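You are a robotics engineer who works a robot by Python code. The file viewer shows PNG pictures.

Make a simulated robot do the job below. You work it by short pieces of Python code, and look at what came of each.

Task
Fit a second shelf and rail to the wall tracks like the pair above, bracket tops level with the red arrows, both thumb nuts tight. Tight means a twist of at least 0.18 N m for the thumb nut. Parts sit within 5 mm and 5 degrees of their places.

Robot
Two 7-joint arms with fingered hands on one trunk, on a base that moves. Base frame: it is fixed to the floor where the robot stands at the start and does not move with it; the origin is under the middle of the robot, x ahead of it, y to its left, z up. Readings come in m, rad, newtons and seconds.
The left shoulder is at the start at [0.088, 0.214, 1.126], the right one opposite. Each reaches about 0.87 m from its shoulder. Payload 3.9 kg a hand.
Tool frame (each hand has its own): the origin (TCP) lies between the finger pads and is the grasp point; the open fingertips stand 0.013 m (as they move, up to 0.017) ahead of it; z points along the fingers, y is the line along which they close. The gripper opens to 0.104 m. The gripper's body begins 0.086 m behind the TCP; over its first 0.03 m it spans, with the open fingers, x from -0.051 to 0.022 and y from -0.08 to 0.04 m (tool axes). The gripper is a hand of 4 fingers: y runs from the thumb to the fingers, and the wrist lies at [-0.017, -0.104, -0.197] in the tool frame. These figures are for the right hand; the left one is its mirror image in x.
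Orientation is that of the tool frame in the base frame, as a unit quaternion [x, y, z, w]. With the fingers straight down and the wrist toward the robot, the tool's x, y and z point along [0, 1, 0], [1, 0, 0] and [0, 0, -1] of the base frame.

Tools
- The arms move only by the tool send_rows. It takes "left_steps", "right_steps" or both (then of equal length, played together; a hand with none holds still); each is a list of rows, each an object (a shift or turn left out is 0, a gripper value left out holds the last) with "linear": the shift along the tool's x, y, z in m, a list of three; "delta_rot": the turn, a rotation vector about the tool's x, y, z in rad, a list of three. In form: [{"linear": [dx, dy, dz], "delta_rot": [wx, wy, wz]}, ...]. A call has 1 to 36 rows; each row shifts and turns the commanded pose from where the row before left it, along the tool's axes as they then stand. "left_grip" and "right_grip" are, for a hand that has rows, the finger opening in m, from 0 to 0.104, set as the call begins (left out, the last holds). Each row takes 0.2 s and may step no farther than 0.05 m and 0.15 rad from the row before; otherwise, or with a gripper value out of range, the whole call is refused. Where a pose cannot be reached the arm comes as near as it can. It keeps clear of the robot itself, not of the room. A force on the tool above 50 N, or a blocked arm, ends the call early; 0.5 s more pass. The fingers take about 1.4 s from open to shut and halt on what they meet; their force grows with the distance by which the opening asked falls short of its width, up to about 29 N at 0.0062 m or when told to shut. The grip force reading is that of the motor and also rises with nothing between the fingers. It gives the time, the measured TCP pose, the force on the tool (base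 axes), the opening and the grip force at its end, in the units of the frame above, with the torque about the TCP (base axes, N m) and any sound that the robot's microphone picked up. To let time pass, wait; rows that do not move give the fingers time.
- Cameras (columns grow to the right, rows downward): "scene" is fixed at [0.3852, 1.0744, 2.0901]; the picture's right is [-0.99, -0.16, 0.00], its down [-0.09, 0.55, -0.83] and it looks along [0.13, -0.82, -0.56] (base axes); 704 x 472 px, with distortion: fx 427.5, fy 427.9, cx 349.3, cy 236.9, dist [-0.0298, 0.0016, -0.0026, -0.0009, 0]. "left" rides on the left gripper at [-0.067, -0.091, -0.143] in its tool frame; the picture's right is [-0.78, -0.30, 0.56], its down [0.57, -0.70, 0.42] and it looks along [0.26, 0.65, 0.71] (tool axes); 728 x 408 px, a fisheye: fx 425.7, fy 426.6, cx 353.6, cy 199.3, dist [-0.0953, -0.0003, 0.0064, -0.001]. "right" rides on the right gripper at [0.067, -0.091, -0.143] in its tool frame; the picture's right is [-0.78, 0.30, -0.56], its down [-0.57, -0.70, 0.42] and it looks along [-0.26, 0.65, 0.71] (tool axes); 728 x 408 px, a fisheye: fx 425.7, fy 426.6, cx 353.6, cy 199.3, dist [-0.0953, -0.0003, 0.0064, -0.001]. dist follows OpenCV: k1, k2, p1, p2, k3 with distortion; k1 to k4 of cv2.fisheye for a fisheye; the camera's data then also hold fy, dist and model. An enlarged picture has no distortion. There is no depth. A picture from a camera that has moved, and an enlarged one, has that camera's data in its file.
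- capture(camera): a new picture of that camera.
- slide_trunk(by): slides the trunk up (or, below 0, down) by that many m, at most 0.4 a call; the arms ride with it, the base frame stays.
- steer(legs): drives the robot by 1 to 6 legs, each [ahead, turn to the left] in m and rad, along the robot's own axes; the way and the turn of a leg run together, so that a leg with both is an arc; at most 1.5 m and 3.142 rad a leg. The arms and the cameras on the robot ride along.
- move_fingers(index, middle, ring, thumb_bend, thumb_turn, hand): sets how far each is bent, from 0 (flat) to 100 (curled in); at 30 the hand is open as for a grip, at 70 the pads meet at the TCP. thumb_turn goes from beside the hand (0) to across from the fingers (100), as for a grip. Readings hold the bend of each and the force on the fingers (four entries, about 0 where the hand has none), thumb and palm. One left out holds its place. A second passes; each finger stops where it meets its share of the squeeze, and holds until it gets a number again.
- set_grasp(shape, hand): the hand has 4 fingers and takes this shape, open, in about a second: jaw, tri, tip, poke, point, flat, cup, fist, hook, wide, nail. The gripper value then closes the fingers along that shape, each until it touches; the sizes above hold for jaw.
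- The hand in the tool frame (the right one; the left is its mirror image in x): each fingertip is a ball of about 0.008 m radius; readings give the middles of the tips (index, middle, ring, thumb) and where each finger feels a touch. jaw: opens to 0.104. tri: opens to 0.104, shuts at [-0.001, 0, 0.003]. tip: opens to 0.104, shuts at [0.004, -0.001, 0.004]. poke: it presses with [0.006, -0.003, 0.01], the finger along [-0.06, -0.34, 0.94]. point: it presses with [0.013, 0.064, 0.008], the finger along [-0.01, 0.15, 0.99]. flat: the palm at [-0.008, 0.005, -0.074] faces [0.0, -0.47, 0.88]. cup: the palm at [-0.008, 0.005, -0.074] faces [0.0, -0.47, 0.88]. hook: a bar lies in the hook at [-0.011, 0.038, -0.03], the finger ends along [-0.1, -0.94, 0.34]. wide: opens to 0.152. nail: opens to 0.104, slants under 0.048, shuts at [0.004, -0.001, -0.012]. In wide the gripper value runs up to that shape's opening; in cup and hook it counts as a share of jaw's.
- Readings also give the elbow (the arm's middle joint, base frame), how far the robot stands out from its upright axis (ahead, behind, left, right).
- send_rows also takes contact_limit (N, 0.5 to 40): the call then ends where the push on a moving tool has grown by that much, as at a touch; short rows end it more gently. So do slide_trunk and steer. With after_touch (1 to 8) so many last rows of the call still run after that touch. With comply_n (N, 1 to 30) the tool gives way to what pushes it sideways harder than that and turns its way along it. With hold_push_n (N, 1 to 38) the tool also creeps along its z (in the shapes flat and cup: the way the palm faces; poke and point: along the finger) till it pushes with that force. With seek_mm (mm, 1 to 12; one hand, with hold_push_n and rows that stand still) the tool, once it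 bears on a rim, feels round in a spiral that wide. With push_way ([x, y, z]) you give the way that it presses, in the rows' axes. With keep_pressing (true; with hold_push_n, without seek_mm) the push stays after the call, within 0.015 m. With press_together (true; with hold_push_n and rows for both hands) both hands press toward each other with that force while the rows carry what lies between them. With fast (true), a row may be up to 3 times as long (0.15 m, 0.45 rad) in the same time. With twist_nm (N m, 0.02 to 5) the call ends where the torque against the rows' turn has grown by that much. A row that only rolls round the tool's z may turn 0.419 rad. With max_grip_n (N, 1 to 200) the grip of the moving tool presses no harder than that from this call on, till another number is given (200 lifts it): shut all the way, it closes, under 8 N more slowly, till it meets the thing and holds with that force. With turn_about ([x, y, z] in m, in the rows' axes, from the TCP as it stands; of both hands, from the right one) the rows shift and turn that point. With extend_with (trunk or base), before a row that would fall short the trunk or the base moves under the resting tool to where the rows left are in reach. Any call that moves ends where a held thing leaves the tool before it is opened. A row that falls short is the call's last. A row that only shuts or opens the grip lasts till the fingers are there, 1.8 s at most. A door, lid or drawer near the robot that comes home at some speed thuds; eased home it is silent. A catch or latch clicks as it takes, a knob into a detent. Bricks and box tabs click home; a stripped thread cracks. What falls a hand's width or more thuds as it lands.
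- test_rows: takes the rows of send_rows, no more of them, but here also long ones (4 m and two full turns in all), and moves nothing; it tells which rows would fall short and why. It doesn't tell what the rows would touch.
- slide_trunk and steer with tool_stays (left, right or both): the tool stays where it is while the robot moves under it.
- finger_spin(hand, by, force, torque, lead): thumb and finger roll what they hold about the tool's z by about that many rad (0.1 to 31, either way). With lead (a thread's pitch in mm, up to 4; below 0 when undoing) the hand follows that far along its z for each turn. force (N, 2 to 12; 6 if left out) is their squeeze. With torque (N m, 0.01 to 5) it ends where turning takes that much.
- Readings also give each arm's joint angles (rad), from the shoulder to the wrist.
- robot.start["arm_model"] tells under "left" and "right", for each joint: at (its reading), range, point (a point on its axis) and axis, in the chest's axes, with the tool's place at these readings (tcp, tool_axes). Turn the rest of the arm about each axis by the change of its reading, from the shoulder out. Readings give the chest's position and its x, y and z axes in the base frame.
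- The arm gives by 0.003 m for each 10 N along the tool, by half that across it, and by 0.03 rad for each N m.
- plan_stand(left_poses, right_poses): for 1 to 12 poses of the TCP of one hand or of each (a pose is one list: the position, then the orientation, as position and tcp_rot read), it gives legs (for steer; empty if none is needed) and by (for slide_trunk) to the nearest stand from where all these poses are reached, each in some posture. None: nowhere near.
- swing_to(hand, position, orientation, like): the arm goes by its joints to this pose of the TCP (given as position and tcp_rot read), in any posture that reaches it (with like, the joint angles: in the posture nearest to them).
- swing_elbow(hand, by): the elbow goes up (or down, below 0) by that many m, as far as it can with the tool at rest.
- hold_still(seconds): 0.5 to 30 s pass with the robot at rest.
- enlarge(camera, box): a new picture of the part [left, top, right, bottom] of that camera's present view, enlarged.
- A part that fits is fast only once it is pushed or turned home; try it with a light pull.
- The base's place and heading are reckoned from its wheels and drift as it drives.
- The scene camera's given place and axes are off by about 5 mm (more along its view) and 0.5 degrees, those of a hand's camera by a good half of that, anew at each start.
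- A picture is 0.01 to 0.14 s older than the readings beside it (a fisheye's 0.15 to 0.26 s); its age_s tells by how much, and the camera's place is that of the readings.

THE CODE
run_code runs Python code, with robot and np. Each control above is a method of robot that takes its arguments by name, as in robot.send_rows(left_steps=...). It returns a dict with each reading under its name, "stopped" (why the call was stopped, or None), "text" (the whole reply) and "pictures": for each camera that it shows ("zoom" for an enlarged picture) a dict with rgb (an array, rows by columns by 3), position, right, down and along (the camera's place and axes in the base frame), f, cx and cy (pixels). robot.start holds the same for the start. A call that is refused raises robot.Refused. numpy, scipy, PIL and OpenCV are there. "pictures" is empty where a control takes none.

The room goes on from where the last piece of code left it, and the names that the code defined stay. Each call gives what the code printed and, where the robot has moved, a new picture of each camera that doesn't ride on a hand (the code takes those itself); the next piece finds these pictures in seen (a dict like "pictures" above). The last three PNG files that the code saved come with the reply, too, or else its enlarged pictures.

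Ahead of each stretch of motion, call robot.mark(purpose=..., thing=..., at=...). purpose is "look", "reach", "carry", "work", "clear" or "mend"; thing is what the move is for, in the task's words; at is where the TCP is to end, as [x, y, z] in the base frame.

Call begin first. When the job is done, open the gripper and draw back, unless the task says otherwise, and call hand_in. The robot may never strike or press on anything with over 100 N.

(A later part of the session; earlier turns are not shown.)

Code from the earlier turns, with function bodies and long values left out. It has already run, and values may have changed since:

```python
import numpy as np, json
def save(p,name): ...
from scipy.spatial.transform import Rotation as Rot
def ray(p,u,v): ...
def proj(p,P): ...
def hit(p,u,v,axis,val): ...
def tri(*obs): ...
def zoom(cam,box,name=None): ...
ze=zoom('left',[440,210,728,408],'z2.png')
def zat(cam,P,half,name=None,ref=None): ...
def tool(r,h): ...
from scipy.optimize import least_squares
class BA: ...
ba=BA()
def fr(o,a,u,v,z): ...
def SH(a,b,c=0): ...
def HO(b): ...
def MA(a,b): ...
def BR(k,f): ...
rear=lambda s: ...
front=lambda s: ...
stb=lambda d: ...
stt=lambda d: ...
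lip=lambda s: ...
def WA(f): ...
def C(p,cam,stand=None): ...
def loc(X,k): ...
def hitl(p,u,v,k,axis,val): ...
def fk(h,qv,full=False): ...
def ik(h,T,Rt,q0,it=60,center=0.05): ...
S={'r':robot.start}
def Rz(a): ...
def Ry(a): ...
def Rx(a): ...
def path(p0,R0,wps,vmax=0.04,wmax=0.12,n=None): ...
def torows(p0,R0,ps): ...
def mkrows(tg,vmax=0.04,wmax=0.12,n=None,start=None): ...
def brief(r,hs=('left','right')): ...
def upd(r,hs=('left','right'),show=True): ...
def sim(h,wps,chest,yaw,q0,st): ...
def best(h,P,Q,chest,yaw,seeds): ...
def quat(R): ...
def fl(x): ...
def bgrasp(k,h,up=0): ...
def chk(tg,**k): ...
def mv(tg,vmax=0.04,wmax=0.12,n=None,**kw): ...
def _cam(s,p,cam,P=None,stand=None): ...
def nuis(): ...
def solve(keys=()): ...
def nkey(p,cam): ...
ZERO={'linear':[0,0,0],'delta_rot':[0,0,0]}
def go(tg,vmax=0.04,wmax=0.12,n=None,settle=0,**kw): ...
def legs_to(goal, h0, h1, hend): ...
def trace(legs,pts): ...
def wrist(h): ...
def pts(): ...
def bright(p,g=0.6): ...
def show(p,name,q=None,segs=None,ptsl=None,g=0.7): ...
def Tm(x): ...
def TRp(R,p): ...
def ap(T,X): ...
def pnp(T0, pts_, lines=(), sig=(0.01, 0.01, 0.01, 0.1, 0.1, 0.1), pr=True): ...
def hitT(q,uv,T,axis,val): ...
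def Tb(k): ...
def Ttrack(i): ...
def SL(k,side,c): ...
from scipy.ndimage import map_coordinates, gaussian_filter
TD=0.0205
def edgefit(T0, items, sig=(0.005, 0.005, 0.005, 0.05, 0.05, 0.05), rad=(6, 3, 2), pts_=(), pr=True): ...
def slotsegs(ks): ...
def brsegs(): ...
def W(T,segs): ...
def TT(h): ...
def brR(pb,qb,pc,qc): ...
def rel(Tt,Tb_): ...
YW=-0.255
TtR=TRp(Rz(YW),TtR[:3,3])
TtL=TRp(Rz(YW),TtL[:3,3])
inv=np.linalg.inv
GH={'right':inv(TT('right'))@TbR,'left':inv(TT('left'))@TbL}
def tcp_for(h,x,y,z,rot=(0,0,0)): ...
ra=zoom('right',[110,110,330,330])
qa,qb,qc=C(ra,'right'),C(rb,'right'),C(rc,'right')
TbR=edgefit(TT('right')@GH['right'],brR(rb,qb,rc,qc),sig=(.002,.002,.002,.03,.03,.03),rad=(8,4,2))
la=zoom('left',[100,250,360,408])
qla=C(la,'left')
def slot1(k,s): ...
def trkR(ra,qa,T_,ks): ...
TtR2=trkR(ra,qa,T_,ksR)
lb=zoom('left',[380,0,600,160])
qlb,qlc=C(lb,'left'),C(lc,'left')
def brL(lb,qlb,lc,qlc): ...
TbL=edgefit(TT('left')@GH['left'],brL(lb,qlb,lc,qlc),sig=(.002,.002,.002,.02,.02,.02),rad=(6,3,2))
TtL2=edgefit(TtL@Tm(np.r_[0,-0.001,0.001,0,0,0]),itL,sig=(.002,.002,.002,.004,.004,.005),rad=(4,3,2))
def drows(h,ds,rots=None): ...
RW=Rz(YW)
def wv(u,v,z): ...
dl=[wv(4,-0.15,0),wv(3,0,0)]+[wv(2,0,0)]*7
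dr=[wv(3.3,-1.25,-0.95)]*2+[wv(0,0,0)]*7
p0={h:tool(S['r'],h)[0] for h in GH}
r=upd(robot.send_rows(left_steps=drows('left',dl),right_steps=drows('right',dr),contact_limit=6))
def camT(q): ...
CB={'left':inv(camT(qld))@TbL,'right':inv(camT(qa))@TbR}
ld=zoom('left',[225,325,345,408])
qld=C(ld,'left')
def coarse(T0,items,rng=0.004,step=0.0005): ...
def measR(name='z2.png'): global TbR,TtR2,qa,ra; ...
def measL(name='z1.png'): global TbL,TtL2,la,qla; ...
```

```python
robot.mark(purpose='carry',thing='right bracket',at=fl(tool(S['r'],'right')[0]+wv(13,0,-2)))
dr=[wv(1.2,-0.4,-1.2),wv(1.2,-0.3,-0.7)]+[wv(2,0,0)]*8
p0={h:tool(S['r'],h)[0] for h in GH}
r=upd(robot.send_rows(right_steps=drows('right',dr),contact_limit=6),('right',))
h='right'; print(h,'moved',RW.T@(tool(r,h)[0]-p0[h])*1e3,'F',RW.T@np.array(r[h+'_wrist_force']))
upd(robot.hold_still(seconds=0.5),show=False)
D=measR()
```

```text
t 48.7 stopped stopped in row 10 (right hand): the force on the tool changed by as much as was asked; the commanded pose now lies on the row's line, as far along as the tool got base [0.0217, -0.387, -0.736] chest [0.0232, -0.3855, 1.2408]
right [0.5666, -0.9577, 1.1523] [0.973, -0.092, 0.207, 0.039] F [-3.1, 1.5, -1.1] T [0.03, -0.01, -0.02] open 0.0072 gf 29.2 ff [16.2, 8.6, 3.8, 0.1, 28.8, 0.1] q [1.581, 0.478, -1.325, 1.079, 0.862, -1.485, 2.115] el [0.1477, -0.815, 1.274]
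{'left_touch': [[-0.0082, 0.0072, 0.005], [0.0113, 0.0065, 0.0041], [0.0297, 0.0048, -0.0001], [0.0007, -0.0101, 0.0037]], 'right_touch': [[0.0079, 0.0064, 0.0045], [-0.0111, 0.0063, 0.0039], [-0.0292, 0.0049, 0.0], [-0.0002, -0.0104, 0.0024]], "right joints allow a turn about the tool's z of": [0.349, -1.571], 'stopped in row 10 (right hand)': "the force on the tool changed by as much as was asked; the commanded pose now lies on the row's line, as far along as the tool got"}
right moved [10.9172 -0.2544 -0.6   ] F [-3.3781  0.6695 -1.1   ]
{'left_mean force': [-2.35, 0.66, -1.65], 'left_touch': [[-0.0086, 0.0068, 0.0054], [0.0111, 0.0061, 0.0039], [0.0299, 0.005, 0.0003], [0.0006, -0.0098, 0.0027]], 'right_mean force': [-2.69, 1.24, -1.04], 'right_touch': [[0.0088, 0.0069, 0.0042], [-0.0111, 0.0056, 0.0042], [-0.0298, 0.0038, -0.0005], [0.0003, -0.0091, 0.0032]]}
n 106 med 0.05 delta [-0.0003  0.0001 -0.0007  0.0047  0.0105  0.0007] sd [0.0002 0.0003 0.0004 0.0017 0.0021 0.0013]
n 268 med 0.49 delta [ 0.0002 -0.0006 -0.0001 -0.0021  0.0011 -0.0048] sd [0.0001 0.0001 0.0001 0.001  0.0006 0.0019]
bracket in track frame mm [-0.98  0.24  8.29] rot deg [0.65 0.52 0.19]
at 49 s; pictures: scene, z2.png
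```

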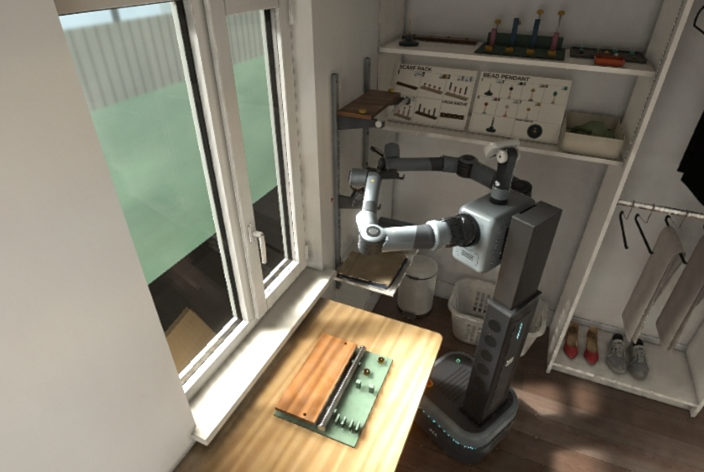

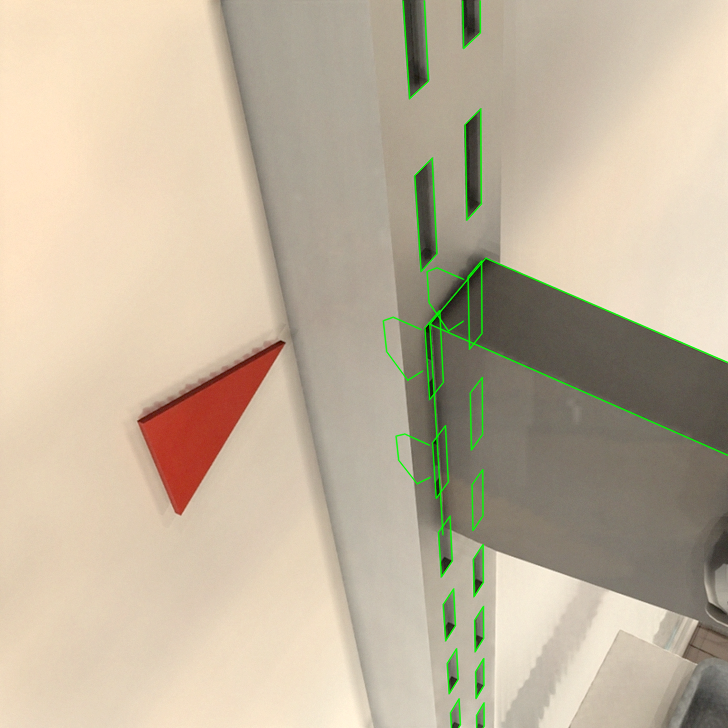

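```python
robot.mark(purpose='work',thing='brackets',at=fl(tool(S['r'],'right')[0]+wv(0,0,-9)))
d=[wv(0.15,0,-1.5)]*8
p0={h:tool(S['r'],h)[0] for h in GH}
r=upd(robot.send_rows(right_steps=drows('right',d)+[ZERO]*2,left_steps=drows('left',d)+[ZERO]*2,contact_limit=14))
for h in GH: print(h,'moved',RW.T@(tool(r,h)[0]-p0[h])*1e3,'F',RW.T@np.array(r[h+'_wrist_force']))
print(r['text'][-400:])
D=measR(); D=measL()
```

```text
t 51.5 stopped None base [0.0217, -0.3869, -0.736] chest [0.022, -0.3864, 1.2416]
left [0.6351, -0.6227, 1.1339] [0.968, -0.15, 0.198, 0.03] F [-1.4, -0.4, 0.8] T [-0.02, -0.07, 0.0] open 0.0045 gf 29.3 ff [18.4, 6.7, 4.7, 0.0, 29.5, 0.0] q [0.881, 1.393, -0.634, 2.004, 1.524, -1.021, -0.45] el [0.5089, -0.1759, 1.2483]
right [0.5677, -0.9589, 1.1437] [0.973, -0.092, 0.208, 0.041] F [-4.1, 2.4, 4.0] T [0.02, 0.05, 0.06] open 0.0072 gf 29.1 ff [16.5, 8.0, 3.4, 0.1, 28.7, 0.0] q [1.567, 0.473, -1.326, 1.077, 0.848, -1.473, 2.122] el [0.1449, -0.8162, 1.2739]
{'left_mean force': [-2.41, 0.5, 0.38], 'left_touch': [[-0.008, 0.0072, 0.0053], [0.0111, 0.0062, 0.0038], [0.0304, 0.0049, 0.0004], [0.0014, -0.0099, 0.0036]], 'right_mean force': [-3.55, 1.89, 3.64], 'right_touch': [[0.0083, 0.007, 0.0041], [-0.0109, 0.0057, 0.0038], [-0.0299, 0.0055, 0.0002], [0.0001, -0.0097, 0.0032]], "left joints allow a turn about the tool's z of": [2.967, -2.094], "right joints allow a turn about the tool's z of": [0.349, -1.571]}
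right moved [ 1.3671 -0.8837 -8.6   ] F [-4.5728  1.2882  4.    ]
left moved [ -0.942   2.028 -10.4  ] F [-1.2538 -0.7402  0.8   ]
.2739]
left joints allow a turn about the tool's z of: [2.967, -2.094]
right joints allow a turn about the tool's z of: [0.349, -1.571]
trunk travel left (down, up): [-0.694, 0.246]
robot x, y, heading: [0.0217, -0.3869, -0.736]
stands out: [0.814, 0.242, 0.551, 0.306]
chest position: [0.022, -0.3864, 1.2416]
chest axes: [[0.7392, -0.6735, 0.0018], [0.6735, 0.7392, 0.0004], [-0.0017, 0.0009, 1.0]]
n 108 med 0.12 delta [ 0.0001 -0.0001 -0.0001  0.0002  0.0054 -0.001 ] sd [0.0002 0.0003 0.0004 0.0017 0.0021 0.0013]
n 275 med 0.5 delta [-0.0002 -0.      0.0001 -0.0019  0.0026 -0.0057] sd [0.0001 0.0002 0.0002 0.001  0.0006 0.002 ]
bracket in track frame mm [-0.9  -0.13  0.68] rot deg [0.55 0.65 0.18]
n 204 med 0.28 delta [-0.0002 -0.0009  0.0009  0.0115 -0.0069 -0.0041] sd [0.     0.0001 0.0001 0.0015 0.0008 0.0005]
n 89 med 0.24 delta [-0.0009  0.0001  0.0003 -0.0005 -0.0011 -0.0017] sd [0.0005 0.0002 0.0001 0.0012 0.0024 0.0046]
bracket in track frame mm [-0.27  1.56  0.59] rot deg [ 0.87 -0.54  0.46]
at 52 s; pictures: scene, z2.png, z1.png
```

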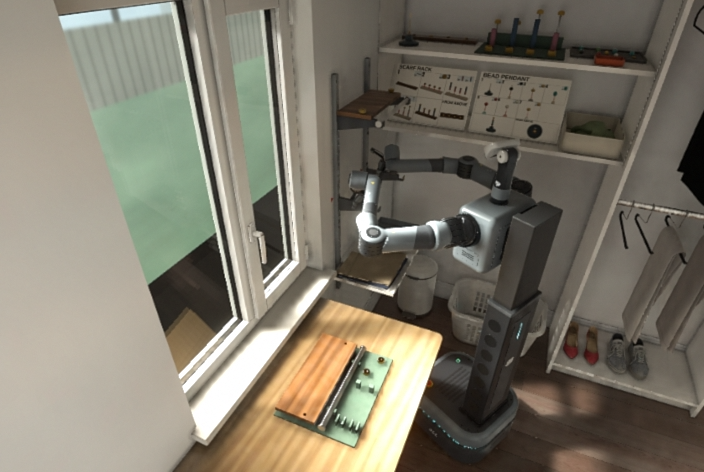

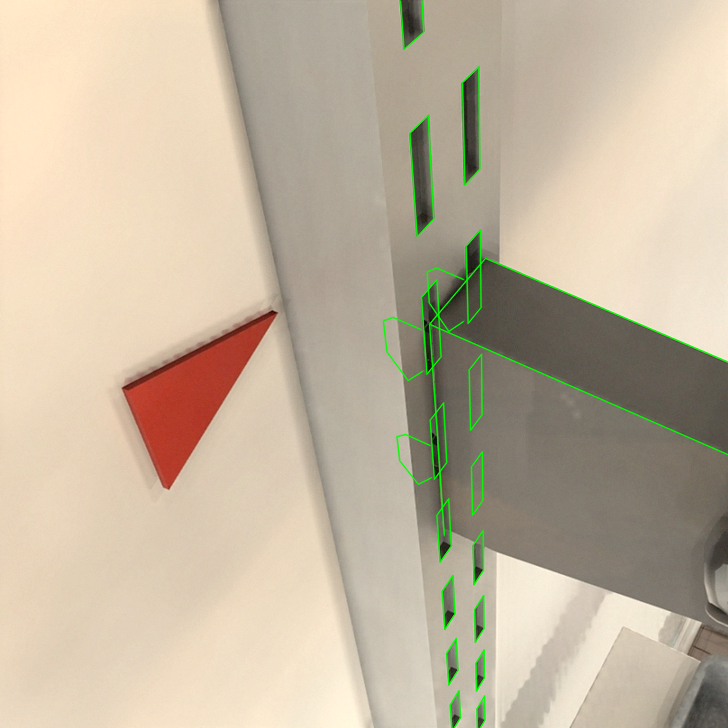

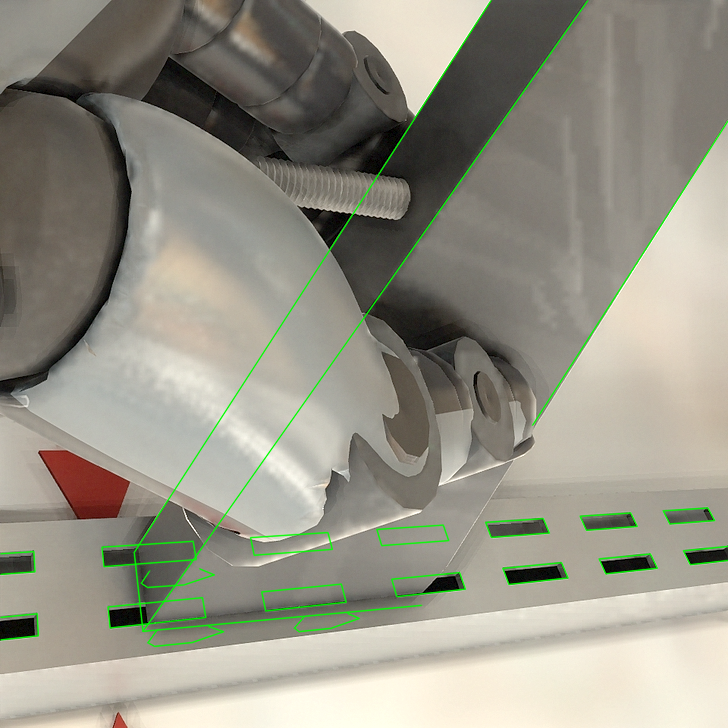

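```python
robot.mark(purpose='work',thing='brackets',at=fl(tool(S['r'],'right')[0]+wv(0,0,-2)))
p0={h:tool(S['r'],h)[0] for h in GH}
r=upd(robot.send_rows(right_steps=drows('right',[wv(0,0,-1.0)]*4)+[ZERO]*2,left_steps=drows('left',[wv(0,0,-1.4)]*4)+[ZERO]*2,contact_limit=14),show=False)
for h in GH: print(h,r['stopped'],'moved',RW.T@(tool(r,h)[0]-p0[h])*1e3,'F',RW.T@np.array(r.get(h+'_mean force',r[h+'_wrist_force'])))
D=measR(); D=measL()
```

```text
{'left_mean force': [-0.21, -1.05, 9.12], 'left_touch': [[-0.0077, 0.0069, 0.0054], [0.0108, 0.0064, 0.0038], [0.0304, 0.0046, 0.0004], [0.0009, -0.0104, 0.0021]], 'right_mean force': [-3.42, 0.37, 9.42], 'right_touch': [[0.008, 0.0069, 0.0039], [-0.0109, 0.0055, 0.0029], [-0.0304, 0.0043, -0.0007], [0.0, -0.0096, 0.0037]], "left joints allow a turn about the tool's z of": [2.967, -2.094], "right joints allow a turn about the tool's z of": [0.349, -1.571]}
right None moved [-0.7067  0.3325  0.5   ] F [-3.4027 -0.5046  9.42  ]
left None moved [-0.8457 -0.3238 -1.1   ] F [ 0.0616 -1.069   9.12  ]
n 106 med 0.12 delta [ 0.0005 -0.0004  0.0001  0.0029  0.0057 -0.0083] sd [0.0002 0.0003 0.0004 0.0017 0.0021 0.0013]
n 274 med 0.5 delta [ 0.0002 -0.0007 -0.0001 -0.0015  0.0018 -0.0057] sd [0.0001 0.0002 0.0002 0.001  0.0007 0.002 ]
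bracket in track frame mm [-0.98 -0.1   0.63] rot deg [ 0.54  0.57 -0.14]
n 201 med 0.28 delta [-0.0003 -0.001  -0.001   0.0045  0.0059 -0.0034] sd [0.     0.0001 0.0001 0.0016 0.0008 0.0006]
n 88 med 0.26 delta [-0.0005 -0.0002  0.     -0.0002 -0.0007 -0.0015] sd [0.0005 0.0002 0.0001 0.0012 0.0025 0.0044]
bracket in track frame mm [-0.43  1.51  0.59] rot deg [ 0.95 -0.7   0.33]
at 53 s; pictures: scene, z2.png, z1.png
```

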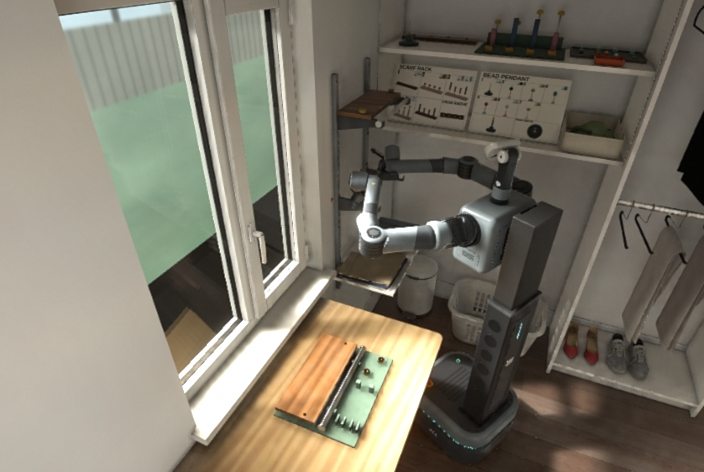

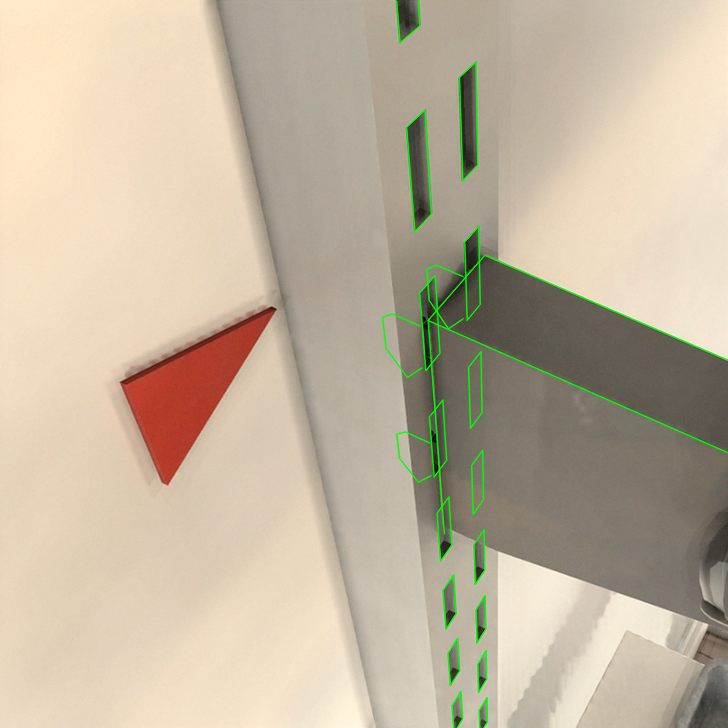

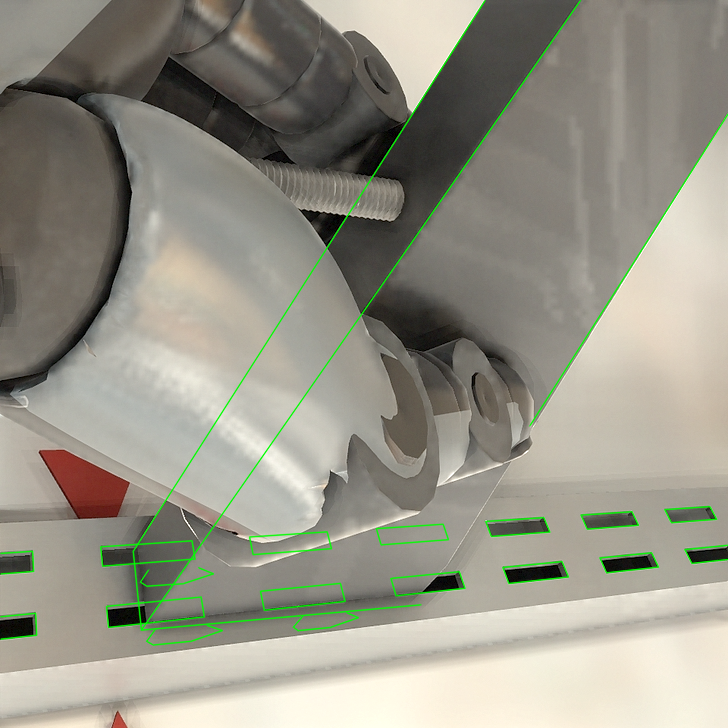

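```python
robot.mark(purpose='work',thing='brackets',at=fl(tool(S['r'],'right')[0]+wv(-2,0,0)))
p0={h:tool(S['r'],h)[0] for h in GH}
r=upd(robot.send_rows(right_steps=drows('right',[wv(-1.5,0,1.2)]*3)+[ZERO]*2,left_steps=drows('left',[wv(-1.1,0,1.1)]*3)+[ZERO]*2),show=False)
for h in GH: print(h,r['stopped'],'moved',RW.T@(tool(r,h)[0]-p0[h])*1e3,'F',RW.T@np.array(r.get(h+'_mean force',r[h+'_wrist_force'])))
D=measR(); D=measL()
```

```text
{'left_mean force': [1.46, -1.99, 5.07], 'left_touch': [[-0.0078, 0.0066, 0.0047], [0.0104, 0.0063, 0.0037], [0.03, 0.0053, 0.0001], [-0.0004, -0.0096, 0.003]], 'right_mean force': [2.76, -1.64, 7.04], 'right_touch': [[0.0087, 0.0068, 0.0039], [-0.0111, 0.0057, 0.0037], [-0.0306, 0.0038, -0.0009], [0.0, -0.0083, 0.0035]], "left joints allow a turn about the tool's z of": [2.967, -2.094], "right joints allow a turn about the tool's z of": [0.349, -1.571]}
right None moved [-0.2188  0.0463  0.1   ] F [ 3.0844 -0.8908  7.04  ]
left None moved [0.  0.  0.3] F [ 1.9148 -1.5574  5.07  ]
n 106 med 0.21 delta [ 0.0002 -0.0001  0.0001 -0.0007 -0.0005 -0.0017] sd [0.0002 0.0003 0.0004 0.0017 0.0022 0.0013]
n 274 med 0.5 delta [ 0.     -0.      0.0001 -0.0015  0.0016 -0.0052] sd [0.0001 0.0002 0.0002 0.001  0.0006 0.002 ]
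bracket in track frame mm [-1.01  0.01  0.74] rot deg [ 0.56  0.61 -0.19]
n 207 med 0.49 delta [ 0.     -0.0014 -0.0004 -0.0038  0.0031 -0.0108] sd [0.     0.0001 0.0001 0.0018 0.0009 0.0007]
n 95 med 0.39 delta [-0.0007 -0.0001  0.0001 -0.0008 -0.0012 -0.0026] sd [0.0005 0.0002 0.0002 0.0013 0.0027 0.0059]
bracket in track frame mm [-0.08 -0.24 -0.78] rot deg [ 0.87 -0.16 -0.19]
at 54 s; pictures: scene, z2.png, z1.png
```

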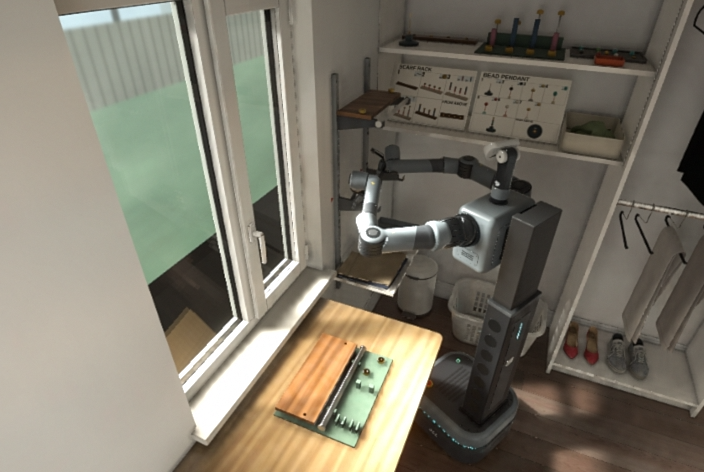

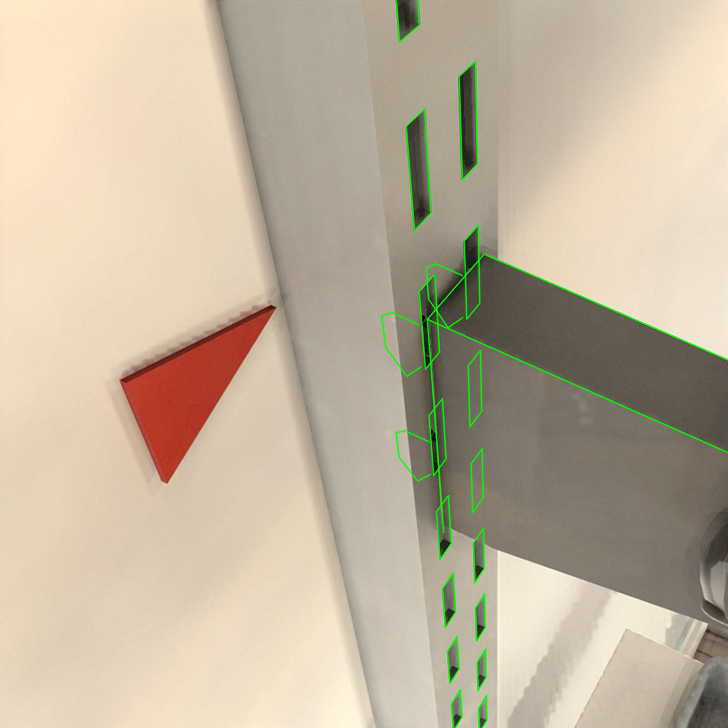

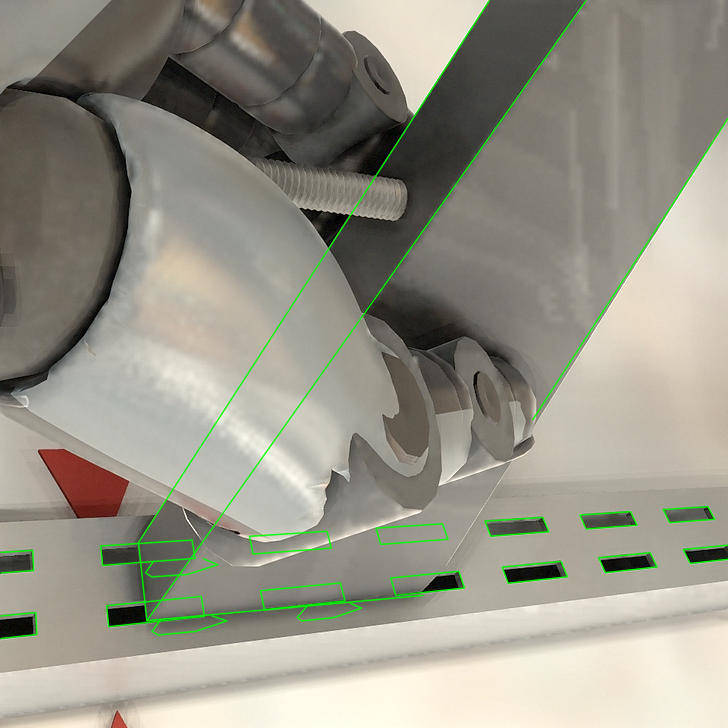

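```python
WO=np.r_[TtL2[:2,3]+RW[:2,0]*TD,1.16]; ba.p['W']=np.r_[WO,YW]
def wp(u,v,z): return fr(ba.p['W'],YW,u,v,z)
def shelfR(h,al,be,psi=0):
    s=1 if h=='left' else -1; out=np.array([0,s,0.]); dn=np.array([0,0,-1.])
    z=-out*np.sin(al)+dn*np.cos(al); y=out*np.cos(al)+dn*np.sin(al); R=np.stack([np.cross(y,z),y,z],1)
    return Rz(-s*psi)@Ry(-be)@R
BOX=[((-1.15,-0.9,0.15),(0,-0.49,0.185)),((-0.225,-0.355,0.36),(0,0.015,0.42)),((-0.12,-0.008,0.325),(0,0.008,0.39)),((-0.22,-0.008,0.345),(0,0.008,0.39)),((-0.12,-0.348,0.325),(0,-0.332,0.39)),((-0.22,-0.348,0.345),(0,-0.332,0.39)),((0,-1,-1),(0.1,0.14,1))]
def clear(Pw,rad):
    return min(np.linalg.norm(np.maximum(0,np.maximum(np.array(a)-Pw,Pw-np.array(b))))-rad for a,b in BOX)
def armclear(h,qv,chest,yaw):
    T,R,pts,_=fk(h,qv,True); f=lambda X:loc(Rz(yaw)@X+chest,'W')
    el,wr=f(pts[3]),f(pts[5]); cam=f(T+R@np.array([0.067 if h=='right' else -0.067,-0.091,-0.143]))
    return min([clear(el,0.06),clear(wr,0.055),clear(cam,0.025)]+[clear(el+(wr-el)*t,0.045) for t in (.25,.5,.75)]),el,wr
def tipoff(h,y=0.03): return np.array([-0.011 if h=='right' else 0.011,y,0.003])
def shelfpose(h,c,yaw,al,be,psi=0,y=0.03,gap=0.0,du=-0.004):
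    s=1 if h=='left' else -1; R=Rz(yaw)@shelfR(h,al,be,psi)
    tip=np.array(c)+Rz(yaw)@np.array([du,s*(0.185+0.008+gap),0]); return tip-R@tipoff(h,y),R
seeds=[[1.2,.8,-1,1.7,1,-1.4,1.9],[.8,.3,-.3,1.7,0,-1.5,1.9]]
rad=np.radians
for al,be in ((10,10),(25,10),(40,10)):
  for uu,vv,hd,zz in ((-0.68,-0.1,-0.1,1.15),(-0.68,-0.1,-0.1,1.25),(-0.68,-0.02,-0.25,1.25),(-0.68,-0.02,-0.25,1.35),(-0.66,0.03,-0.4,1.28)):
    c2=wp(uu,vv,0); c2[2]=zz; s=''
    for h in ('right','left'):
        P,Q=shelfpose(h,wp(-0.098,-0.17,0.038),YW,rad(al),rad(be))
        b=best(h,P,Q,c2,YW+hd,seeds)
        if b: cl_,el,wr=armclear(h,b[1],c2,YW+hd); s+=' | m%.2f c%.3f %s el%s'%(b[0],cl_,b[1].round(1),el.round(2))
        else: s+=' | None'
    print(al,be,uu,vv,hd,zz,s)
```

```text
10 10 -0.68 -0.1 -0.1 1.15  | m0.10 c-0.041 [ 2.1  1.  -1.6  1.6  1.7 -1.9  2.4] el[-0.42 -0.47  0.18] | m0.07 c0.029 [ 2.2  1.  -1.7  1.6  1.9 -1.9  2.7] el[-0.37  0.2   0.2 ]
10 10 -0.68 -0.1 -0.1 1.25  | m0.21 c-0.008 [ 1.9  1.1 -1.5  1.8  1.6 -1.8  2.5] el[-0.41 -0.5   0.24] | m0.19 c0.029 [ 2.   1.  -1.7  1.8  1.8 -1.8  2.8] el[-0.35  0.22  0.27]
10 10 -0.68 -0.02 -0.25 1.25  | m0.24 c0.001 [ 1.8  1.  -1.5  1.6  1.5 -1.8  2.3] el[-0.45 -0.44  0.22] | m0.07 c0.029 [ 2.1  1.  -1.7  1.8  1.9 -1.8  2.9] el[-0.31  0.24  0.28]
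10 10 -0.68 -0.02 -0.25 1.35  | m0.29 c0.017 [ 1.5  1.  -1.4  1.7  1.3 -1.7  2.4] el[-0.44 -0.46  0.25] | None
10 10 -0.66 0.03 -0.4 1.28  | m0.30 c0.029 [ 1.7  0.9 -1.4  1.6  1.4 -1.7  2.2] el[-0.47 -0.41  0.22] | None
25 10 -0.68 -0.1 -0.1 1.15  | m0.18 c-0.060 [ 2.   1.1 -1.4  1.6  1.8 -1.8  2.3] el[-0.43 -0.5   0.16] | m0.16 c0.007 [ 2.1  1.2 -1.5  1.7  1.9 -1.8  2.6] el[-0.37  0.24  0.18]
25 10 -0.68 -0.1 -0.1 1.25  | m0.31 c-0.027 [ 1.8  1.2 -1.4  1.8  1.7 -1.7  2.4] el[-0.43 -0.53  0.22] | m0.26 c0.007 [ 1.9  1.2 -1.4  1.9  1.8 -1.7  2.7] el[-0.36  0.27  0.24]
25 10 -0.68 -0.02 -0.25 1.25  | m0.34 c-0.024 [ 1.7  1.1 -1.3  1.6  1.6 -1.7  2.2] el[-0.47 -0.46  0.21] | m0.10 c0.007 [ 1.9  1.2 -1.5  1.9  1.8 -1.7  2.9] el[-0.32  0.3   0.25]
25 10 -0.68 -0.02 -0.25 1.35  | m0.43 c0.006 [ 1.5  1.1 -1.3  1.7  1.4 -1.6  2.3] el[-0.47 -0.48  0.25] | m0.01 c0.007 [ 1.6  1.2 -1.4  2.   1.6 -1.6  3. ] el[-0.29  0.31  0.29]
25 10 -0.66 0.03 -0.4 1.28  | m0.38 c0.006 [ 1.7  0.9 -1.3  1.5  1.5 -1.6  2.1] el[-0.48 -0.42  0.22] | None
40 10 -0.68 -0.1 -0.1 1.15  | m0.25 c-0.050 [ 1.9  1.2 -1.2  1.5  1.9 -1.8  2.3] el[-0.45 -0.53  0.14] | m0.28 c0.017 [ 1.9  1.3 -1.3  1.7  2.  -1.7  2.6] el[-0.38  0.28  0.15]
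40 10 -0.68 -0.1 -0.1 1.25  | m0.42 c-0.049 [ 1.6  1.3 -1.2  1.8  1.8 -1.6  2.3] el[-0.45 -0.55  0.2 ] | m0.35 c0.017 [ 1.7  1.3 -1.2  1.9  1.8 -1.6  2.7] el[-0.38  0.31  0.21]
40 10 -0.68 -0.02 -0.25 1.25  | m0.39 c-0.047 [ 1.6  1.1 -1.2  1.5  1.8 -1.6  2.1] el[-0.48 -0.48  0.19] | m0.17 c0.017 [ 1.7  1.4 -1.2  2.   1.8 -1.6  2.8] el[-0.33  0.34  0.21]
40 10 -0.68 -0.02 -0.25 1.35  | m0.52 c-0.009 [ 1.4  1.1 -1.1  1.6  1.6 -1.5  2.1] el[-0.48 -0.49  0.24] | m0.12 c0.017 [ 1.1  1.2 -0.8  2.1  1.5 -1.7  2.9] el[-0.31  0.35  0.2 ]
40 10 -0.66 0.03 -0.4 1.28  | m0.42 c-0.002 [ 1.6  1.  -1.2  1.4  1.7 -1.6  2. ] el[-0.49 -0.43  0.2 ] | m0.00 c0.017 [ 1.6  1.5 -1.2  2.2  1.8 -1.6  3. ] el[-0.28  0.37  0.23]
at 54 s; pictures: none, as the robot has not moved
```

```python
AR,BR_,AL,BL=rad(15),rad(9),rad(10),rad(20)
TIP={'right':np.array([-0.0117,0.0335,0.003]),'left':np.array([0.0,-0.025,0.003])}
def shelfpose(h,c,yaw,gap=0.0,up=0.0):
    if h=='right': R=Rz(yaw)@shelfR('right',AR,BR_); s=-1
    else: R=Rz(yaw)@shelfR('right',-AL,BL); s=1
    tip=np.array(c)+Rz(yaw)@np.array([-0.001,s*(0.185+0.008+gap),up]); return tip-R@TIP[h],R
sd={'right':[[1.6,.9,-1.3,1.6,1.3,-1.7,2.2]],'left':[[.9,1.4,-.6,2,1.5,-1,-.4]]}
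for uu,vv,hd,zz in ((-0.72,0.03,-0.4,1.3),(-0.72,0.03,-0.4,1.38),(-0.70,0.07,-0.45,1.3),(-0.70,0.07,-0.45,1.38),(-0.70,0.07,-0.3,1.34),(-0.68,0.1,-0.5,1.34)):
    c2=wp(uu,vv,0); c2[2]=zz
    for cu,cz in ((-0.2,0.05),(-0.098,0.038),(-0.098,0.0075)):
        s=''
        for h in ('right','left'):
            P,Q=shelfpose(h,wp(cu,-0.17,cz),YW)
            b=best(h,P,Q,c2,YW+hd,sd[h])
            if b: cl_,el,wr=armclear(h,b[1],c2,YW+hd); s+=' | m%.2f c%.3f %s el%s'%(b[0],cl_,b[1].round(1),el.round(2))
            else: s+=' | None'
        print(uu,vv,hd,zz,cu,s)
print(loc([*S['r']['robot x, y, heading'][:2],0],'W'),S['r']['robot x, y, heading'][2]-YW)
```

```text
-0.72 0.03 -0.4 1.3 -0.2  | m0.35 c0.032 [ 1.7  1.  -1.4  1.7  1.5 -1.7  2.3] el[-0.56 -0.43  0.25] | m0.08 c0.121 [ 0.3  1.5 -0.   2.4  1.6 -0.9 -0.3] el[-0.39  0.44  0.13]
-0.72 0.03 -0.4 1.3 -0.098  | m0.33 c0.023 [ 1.7  0.6 -1.3  1.1  1.3 -1.7  2. ] el[-0.48 -0.36  0.21] | m0.44 c0.091 [ 0.6  1.3 -0.3  2.1  1.6 -1.  -0.5] el[-0.35  0.4   0.11]
-0.72 0.03 -0.4 1.3 -0.098  | m0.36 c0.023 [ 1.6  0.6 -1.3  1.2  1.3 -1.6  2.1] el[-0.48 -0.36  0.19] | m0.42 c0.091 [ 0.6  1.3 -0.3  2.1  1.6 -1.  -0.6] el[-0.36  0.41  0.1 ]
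-0.72 0.03 -0.4 1.38 -0.2  | m0.39 c0.032 [ 1.5  1.  -1.4  1.8  1.3 -1.6  2.3] el[-0.56 -0.44  0.28] | m0.05 c0.121 [ 0.2  1.5 -0.2  2.5  1.4 -0.7 -0.3] el[-0.41  0.45  0.21]
-0.72 0.03 -0.4 1.38 -0.098  | m0.40 c0.023 [ 1.5  0.6 -1.3  1.2  1.2 -1.6  2.1] el[-0.48 -0.37  0.24] | m0.42 c0.091 [ 0.5  1.3 -0.4  2.1  1.5 -0.9 -0.6] el[-0.36  0.41  0.17]
-0.72 0.03 -0.4 1.38 -0.098  | m0.42 c0.023 [ 1.4  0.6 -1.3  1.2  1.1 -1.6  2.1] el[-0.48 -0.37  0.22] | m0.43 c0.091 [ 0.5  1.3 -0.4  2.1  1.5 -0.8 -0.6] el[-0.37  0.41  0.16]
-0.7 0.07 -0.45 1.3 -0.2  | m0.36 c0.032 [ 1.7  1.  -1.4  1.7  1.5 -1.6  2.2] el[-0.57 -0.4   0.25] | m0.01 c0.121 [ 0.4  1.5 -0.1  2.5  1.5 -0.9 -0.1] el[-0.35  0.46  0.14]
-0.7 0.07 -0.45 1.3 -0.098  | m0.35 c0.023 [ 1.6  0.6 -1.3  1.2  1.3 -1.7  2. ] el[-0.48 -0.34  0.21] | m0.35 c0.091 [ 0.6  1.4 -0.3  2.2  1.6 -1.  -0.4] el[-0.32  0.43  0.12]
-0.7 0.07 -0.45 1.3 -0.098  | m0.38 c0.023 [ 1.6  0.6 -1.3  1.2  1.3 -1.6  2. ] el[-0.48 -0.34  0.19] | m0.34 c0.091 [ 0.6  1.4 -0.4  2.2  1.5 -0.9 -0.4] el[-0.32  0.43  0.11]
-0.7 0.07 -0.45 1.38 -0.2  | m0.41 c0.032 [ 1.5  1.  -1.4  1.8  1.3 -1.6  2.2] el[-0.57 -0.41  0.28] | None
-0.7 0.07 -0.45 1.38 -0.098  | m0.42 c0.023 [ 1.5  0.6 -1.3  1.2  1.2 -1.6  2. ] el[-0.49 -0.35  0.24] | m0.33 c0.091 [ 0.5  1.4 -0.5  2.2  1.4 -0.8 -0.4] el[-0.33  0.44  0.18]
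-0.7 0.07 -0.45 1.38 -0.098  | m0.44 c0.023 [ 1.4  0.6 -1.2  1.2  1.1 -1.6  2. ] el[-0.49 -0.35  0.22] | m0.34 c0.091 [ 0.5  1.3 -0.5  2.2  1.4 -0.7 -0.4] el[-0.33  0.44  0.17]
-0.7 0.07 -0.3 1.34 -0.2  | m0.37 c0.032 [ 1.5  1.3 -1.3  1.9  1.4 -1.6  2.3] el[-0.56 -0.42  0.26] | m0.08 c0.121 [ 0.7  1.3 -0.6  2.4  1.3 -0.9 -0.1] el[-0.35  0.46  0.15]
-0.7 0.07 -0.3 1.34 -0.098  | m0.38 c0.023 [ 1.5  0.9 -1.3  1.4  1.3 -1.6  2.1] el[-0.48 -0.37  0.24] | m0.44 c0.091 [ 0.8  1.2 -0.6  2.1  1.4 -0.9 -0.4] el[-0.33  0.43  0.13]
-0.7 0.07 -0.3 1.34 -0.098  | m0.41 c0.023 [ 1.4  0.9 -1.3  1.4  1.2 -1.6  2.1] el[-0.48 -0.38  0.22] | m0.45 c0.091 [ 0.8  1.1 -0.7  2.1  1.4 -0.9 -0.4] el[-0.33  0.43  0.12]
-0.68 0.1 -0.5 1.34 -0.2  | m0.41 c0.032 [ 1.6  1.  -1.4  1.8  1.4 -1.6  2.2] el[-0.58 -0.39  0.26] | None
-0.68 0.1 -0.5 1.34 -0.098  | m0.40 c0.023 [ 1.6  0.6 -1.3  1.2  1.2 -1.6  2. ] el[-0.49 -0.33  0.22] | m0.25 c0.091 [ 0.5  1.4 -0.4  2.3  1.4 -0.8 -0.3] el[-0.29  0.45  0.16]
-0.68 0.1 -0.5 1.34 -0.098  | m0.43 c0.023 [ 1.5  0.6 -1.3  1.2  1.2 -1.6  2. ] el[-0.49 -0.33  0.21] | m0.25 c0.091 [ 0.5  1.4 -0.5  2.3  1.3 -0.8 -0.3] el[-0.29  0.45  0.15]
[-0.7539  0.0737 -1.16  ] -0.481
at 54 s; pictures: none, as the robot has not moved
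```

```python
robot.mark(purpose='clear',thing='brackets',at=fl(tool(S['r'],'right')[0]))
r=upd(robot.move_fingers(hand='right',index=50,middle=50,ring=51,thumb_bend=20),('right',)); print(r['right_fingertips'],r['right_bend'])
r=upd(robot.move_fingers(hand='left',index=12,middle=12,ring=12,thumb_bend=57),('left',)); print(r['left_fingertips'],r['left_bend'])
D=measR(); D=measL()
qe=C(ze,'left'); print('floor seen',[hit(qe,u,v,2,0)[:2].round(2) for u,v in ((8,380),(8,550),(8,680),(150,700))], 'table corner',hit(qe,28,355,2,0.78))
```

```text
t 56.0 stopped None base [0.0217, -0.387, -0.736] chest [0.0243, -0.3862, 1.2405]
right [0.5659, -0.958, 1.1378] [0.973, -0.092, 0.208, 0.041] F [0.2, 0.1, 0.3] T [0.0, 0.02, -0.04] open 0.0879 gf 0.0 ff [0.0, 0.0, 0.1, 0.0, 0.0, 0.1] q [1.553, 0.485, -1.325, 1.105, 0.838, -1.478, 2.138] el [0.1435, -0.824, 1.2698]
{'left_mean force': [1.18, -0.55, 4.79], 'left_touch': [[-0.0078, 0.0067, 0.0056], [0.011, 0.0063, 0.0048], [0.029, 0.0049, 0.0009], [0.0001, -0.0099, 0.0027]], 'right_mean force': [0.57, -0.09, 1.2]}
[[0.0104, 0.0342, 0.0042], [-0.0109, 0.0336, 0.0038], [-0.0324, 0.0329, -0.0003], [-0.0105, -0.0675, -0.0034]] [50.0, 50.0, 51.0, 20.0, 100.0]
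t 57.3 stopped None base [0.0217, -0.387, -0.736] chest [0.0253, -0.3866, 1.242]
left [0.6348, -0.6241, 1.1296] [0.969, -0.149, 0.198, 0.028] F [0.4, -0.2, 0.2] T [-0.02, 0.01, -0.01] open 0.0616 gf 0.1 ff [0.1, 0.1, 0.1, 0.1, 0.0, 0.0] q [0.873, 1.396, -0.634, 2.016, 1.517, -1.014, -0.443] el [0.506, -0.1744, 1.249]
{'left_mean force': [0.36, -0.03, 1.34], 'right_mean force': [0.0, 0.15, 0.12]}
[[-0.0106, 0.0478, 0.0058], [0.0107, 0.0599, 0.0075], [0.0346, 0.0581, 0.0021], [0.0038, -0.0269, 0.0028]] [36.0, 29.0, 31.0, 51.0, 100.0]
n 22 med 0.56 delta [ 0.0001  0.0003 -0.0001 -0.0065 -0.004  -0.0028] sd [0.0004 0.0006 0.0008 0.0135 0.0099 0.0059]
n 255 med 0.5 delta [ 0.0002 -0.0006 -0.0003 -0.0023  0.0014 -0.0067] sd [0.0001 0.0001 0.0001 0.0009 0.0006 0.002 ]
bracket in track frame mm [-0.98  0.28 -5.45] rot deg [ 0.29  0.76 -0.44]
n 196 med 0.53 delta [-0.0002  0.0016  0.0019  0.0042 -0.0018  0.0025] sd [0.     0.0001 0.0001 0.0018 0.0008 0.0007]
n 84 med 0.23 delta [-0.0003 -0.0002 -0.0001 -0.0001 -0.0011 -0.0019] sd [0.0005 0.0002 0.0001 0.0012 0.0025 0.0048]
bracket in track frame mm [-0.05 -0.69 -1.32] rot deg [ 1.23  0.1  -0.16]
floor seen [array([0.29, 1.19]), array([-0.05,  1.33]), array([-0.26,  1.41]), array([-0.29,  0.99])] table corner [0.416  0.5748 0.78  ]
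at 57 s; pictures: scene, z2.png, z1.png
```

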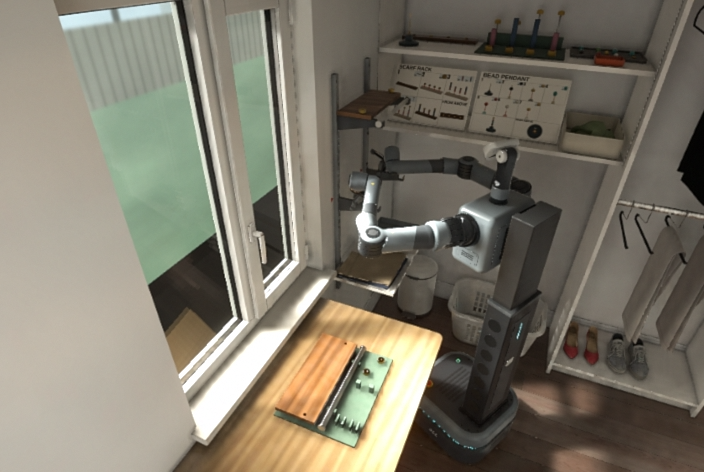

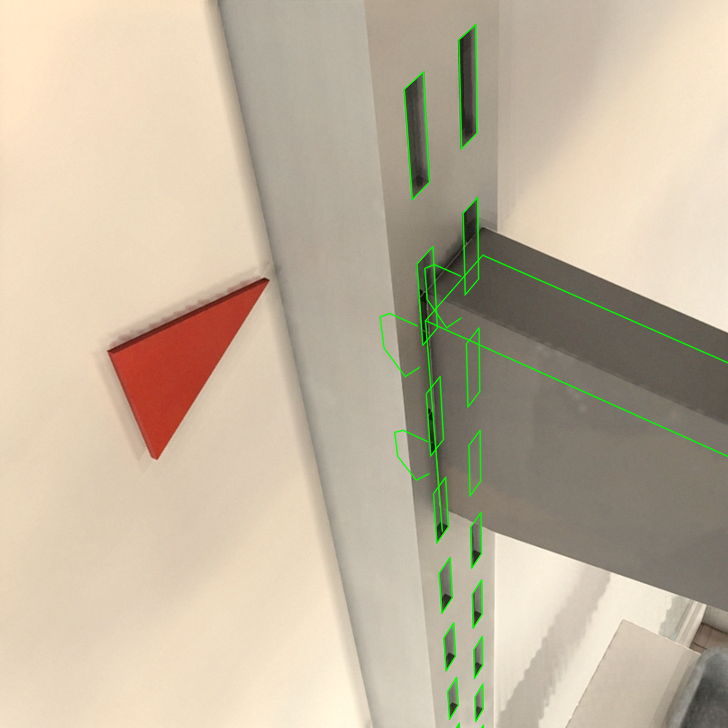

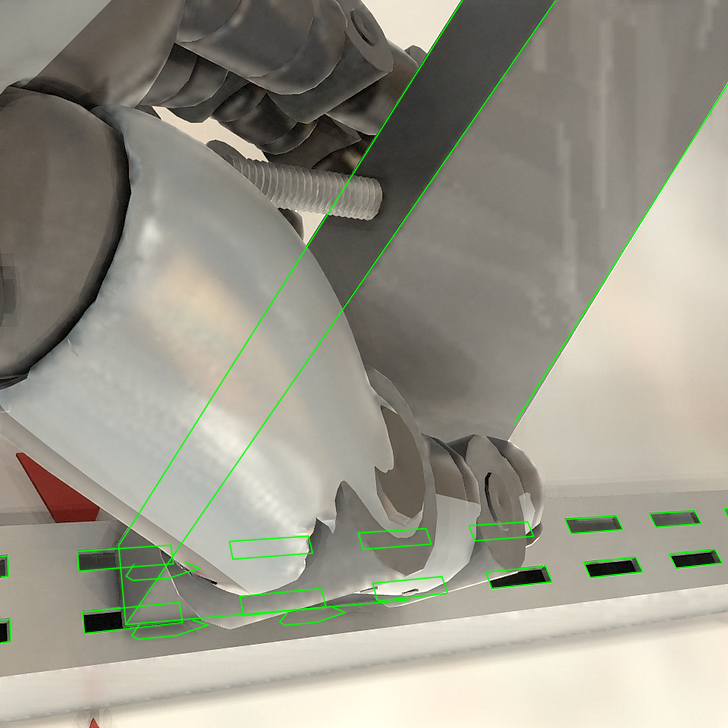

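```python
hd=S['r']['robot x, y, heading'][2]
tg={}
for h,mid,end in (('right',(-0.10,-0.34,0.03),(-0.20,-0.30,0.065)),('left',(-0.115,0.0,0.025),(-0.17,0.02,0.065))):
    p,R=tool(S['r'],h); Q=shelfpose(h,[0,0,0],hd+0.36)[1]
    tg[h]=[(wp(*mid),R),(wp(*end),Q)]
robot.mark(purpose='clear',thing='brackets',at=fl(tg['right'][-1][0]))
r=mv(tg,vmax=0.03,settle=2)
print(r['left_fingertips'],r['left_bend'],r['right_fingertips'])
c6=robot.capture(camera='right')['pictures']['right']; show(c6,'r.png')
c7=robot.capture(camera='left')['pictures']['left']; show(c7,'l.png')
goalK=ba.p['shelf'][:2]-Rz(ba.p['shelf'][3])[:2,:2]@np.array([0.56,-0.22]); hK=ba.p['shelf'][3]-0.33
def endpose(legs,b=None):
    x,y,th=b or S['r']['robot x, y, heading']
    for d,a in legs:
        L=d if abs(a)<1e-6 else d*np.sin(a/2)/(a/2); x+=L*np.cos(th+a/2); y+=L*np.sin(th+a/2); th+=a
    return np.array([x,y,th])
def fitlegs(mk,x0,goal):
    r=least_squares(lambda x:endpose(mk(x))-goal,x0); return [[float(a),float(b)] for a,b in mk(r.x)]
legs=fitlegs(lambda x:[[-0.25,x[0]],[x[1],0],[0,x[2]]],[-1.2,-0.6,1.3],np.r_[goalK,hK]); print(goalK,hK,legs)
trace(legs,pts())
```

```text
t 59.8 stopped None base [0.0217, -0.387, -0.736] chest [0.0249, -0.3863, 1.242]
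right [0.4632, -0.8884, 1.2261] [0.973, -0.173, 0.101, -0.114] F [0.5, 0.5, 0.3] T [-0.01, 0.0, 0.02] open 0.0879 gf 0.1 ff [0.1, 0.1, 0.0, 0.1, 0.1, 0.0] q [1.702, 0.717, -1.169, 1.384, 1.363, -1.89, 2.183] el [0.0945, -0.841, 1.3353]
left [0.5727, -0.586, 1.2251] [0.96, -0.2, 0.153, 0.118] F [0.0, 0.3, -0.1] T [0.0, -0.04, -0.01] open 0.0942 gf 0.0 ff [0.0, 0.0, 0.0, 0.1, 0.0, 0.0] q [0.752, 1.649, -0.295, 2.114, 2.037, -0.984, -0.611] el [0.475, -0.1234, 1.2959]
{'left_mean force': [-0.13, 0.11, 0.23], 'right_mean force': [0.07, 0.03, -0.02], "left joints allow a turn about the tool's z of": [2.793, -2.967], "right joints allow a turn about the tool's z of": [0.698, -3.142]}
right err mm [-0.3 -0.   1.1] rot [ 0.0009 -0.0011  0.0034]
left err mm [-0.5  0.3  0.1] rot [-0.0019  0.0016 -0.0044]
[[-0.0153, 0.0815, -0.0101], [0.0114, 0.0881, -0.0051], [0.0365, 0.084, -0.0113], [0.0032, -0.0258, 0.0018]] [12.0, 12.0, 12.0, 40.0, 100.0] [[0.0104, 0.0342, 0.0042], [-0.0109, 0.0336, 0.0038], [-0.0324, 0.0329, -0.0003], [-0.0105, -0.0675, -0.0034]]
[0.172  0.4248] -0.5644932510593363 [[-0.25, -1.1770633219733915], [-0.6190166563039894, 0.0], [0.0, 1.3485700709140551]]
Rtcp u -1.01 -0.21 v -0.47 0.61 end [-0.2089  0.6095  0.0653]
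Rwr u -0.97 -0.26 v -0.4 0.66 end [-0.2623  0.656   0.2772]
Ltcp u -0.7 -0.19 v -0.29 0.93 end [-0.2333  0.9302  0.0643]
Rel u -1.19 -0.56 v -0.37 0.55 end [-0.5646  0.5013  0.1745]
Lel u -0.51 -0.29 v 0.07 1.31 end [-0.5124  1.3118  0.1351]
baseFR u -0.66 -0.52 v 0.16 1.13 end [-0.6555  1.1304 -1.1608]
baseFL u -0.84 -0.18 v 0.44 1.55 end [-0.8445  1.5498 -1.1608]
baseBR u -1.12 -0.85 v 0.16 1.19 end [-1.1205  0.9209 -1.1608]
colL u -1.08 -0.47 v 0.53 1.38 end [-1.0828  1.2999 -1.1608]
0.17196492369162514 0.42482724202604766 -0.5644932510593355
at 60 s; pictures: scene, r.png, l.png
```

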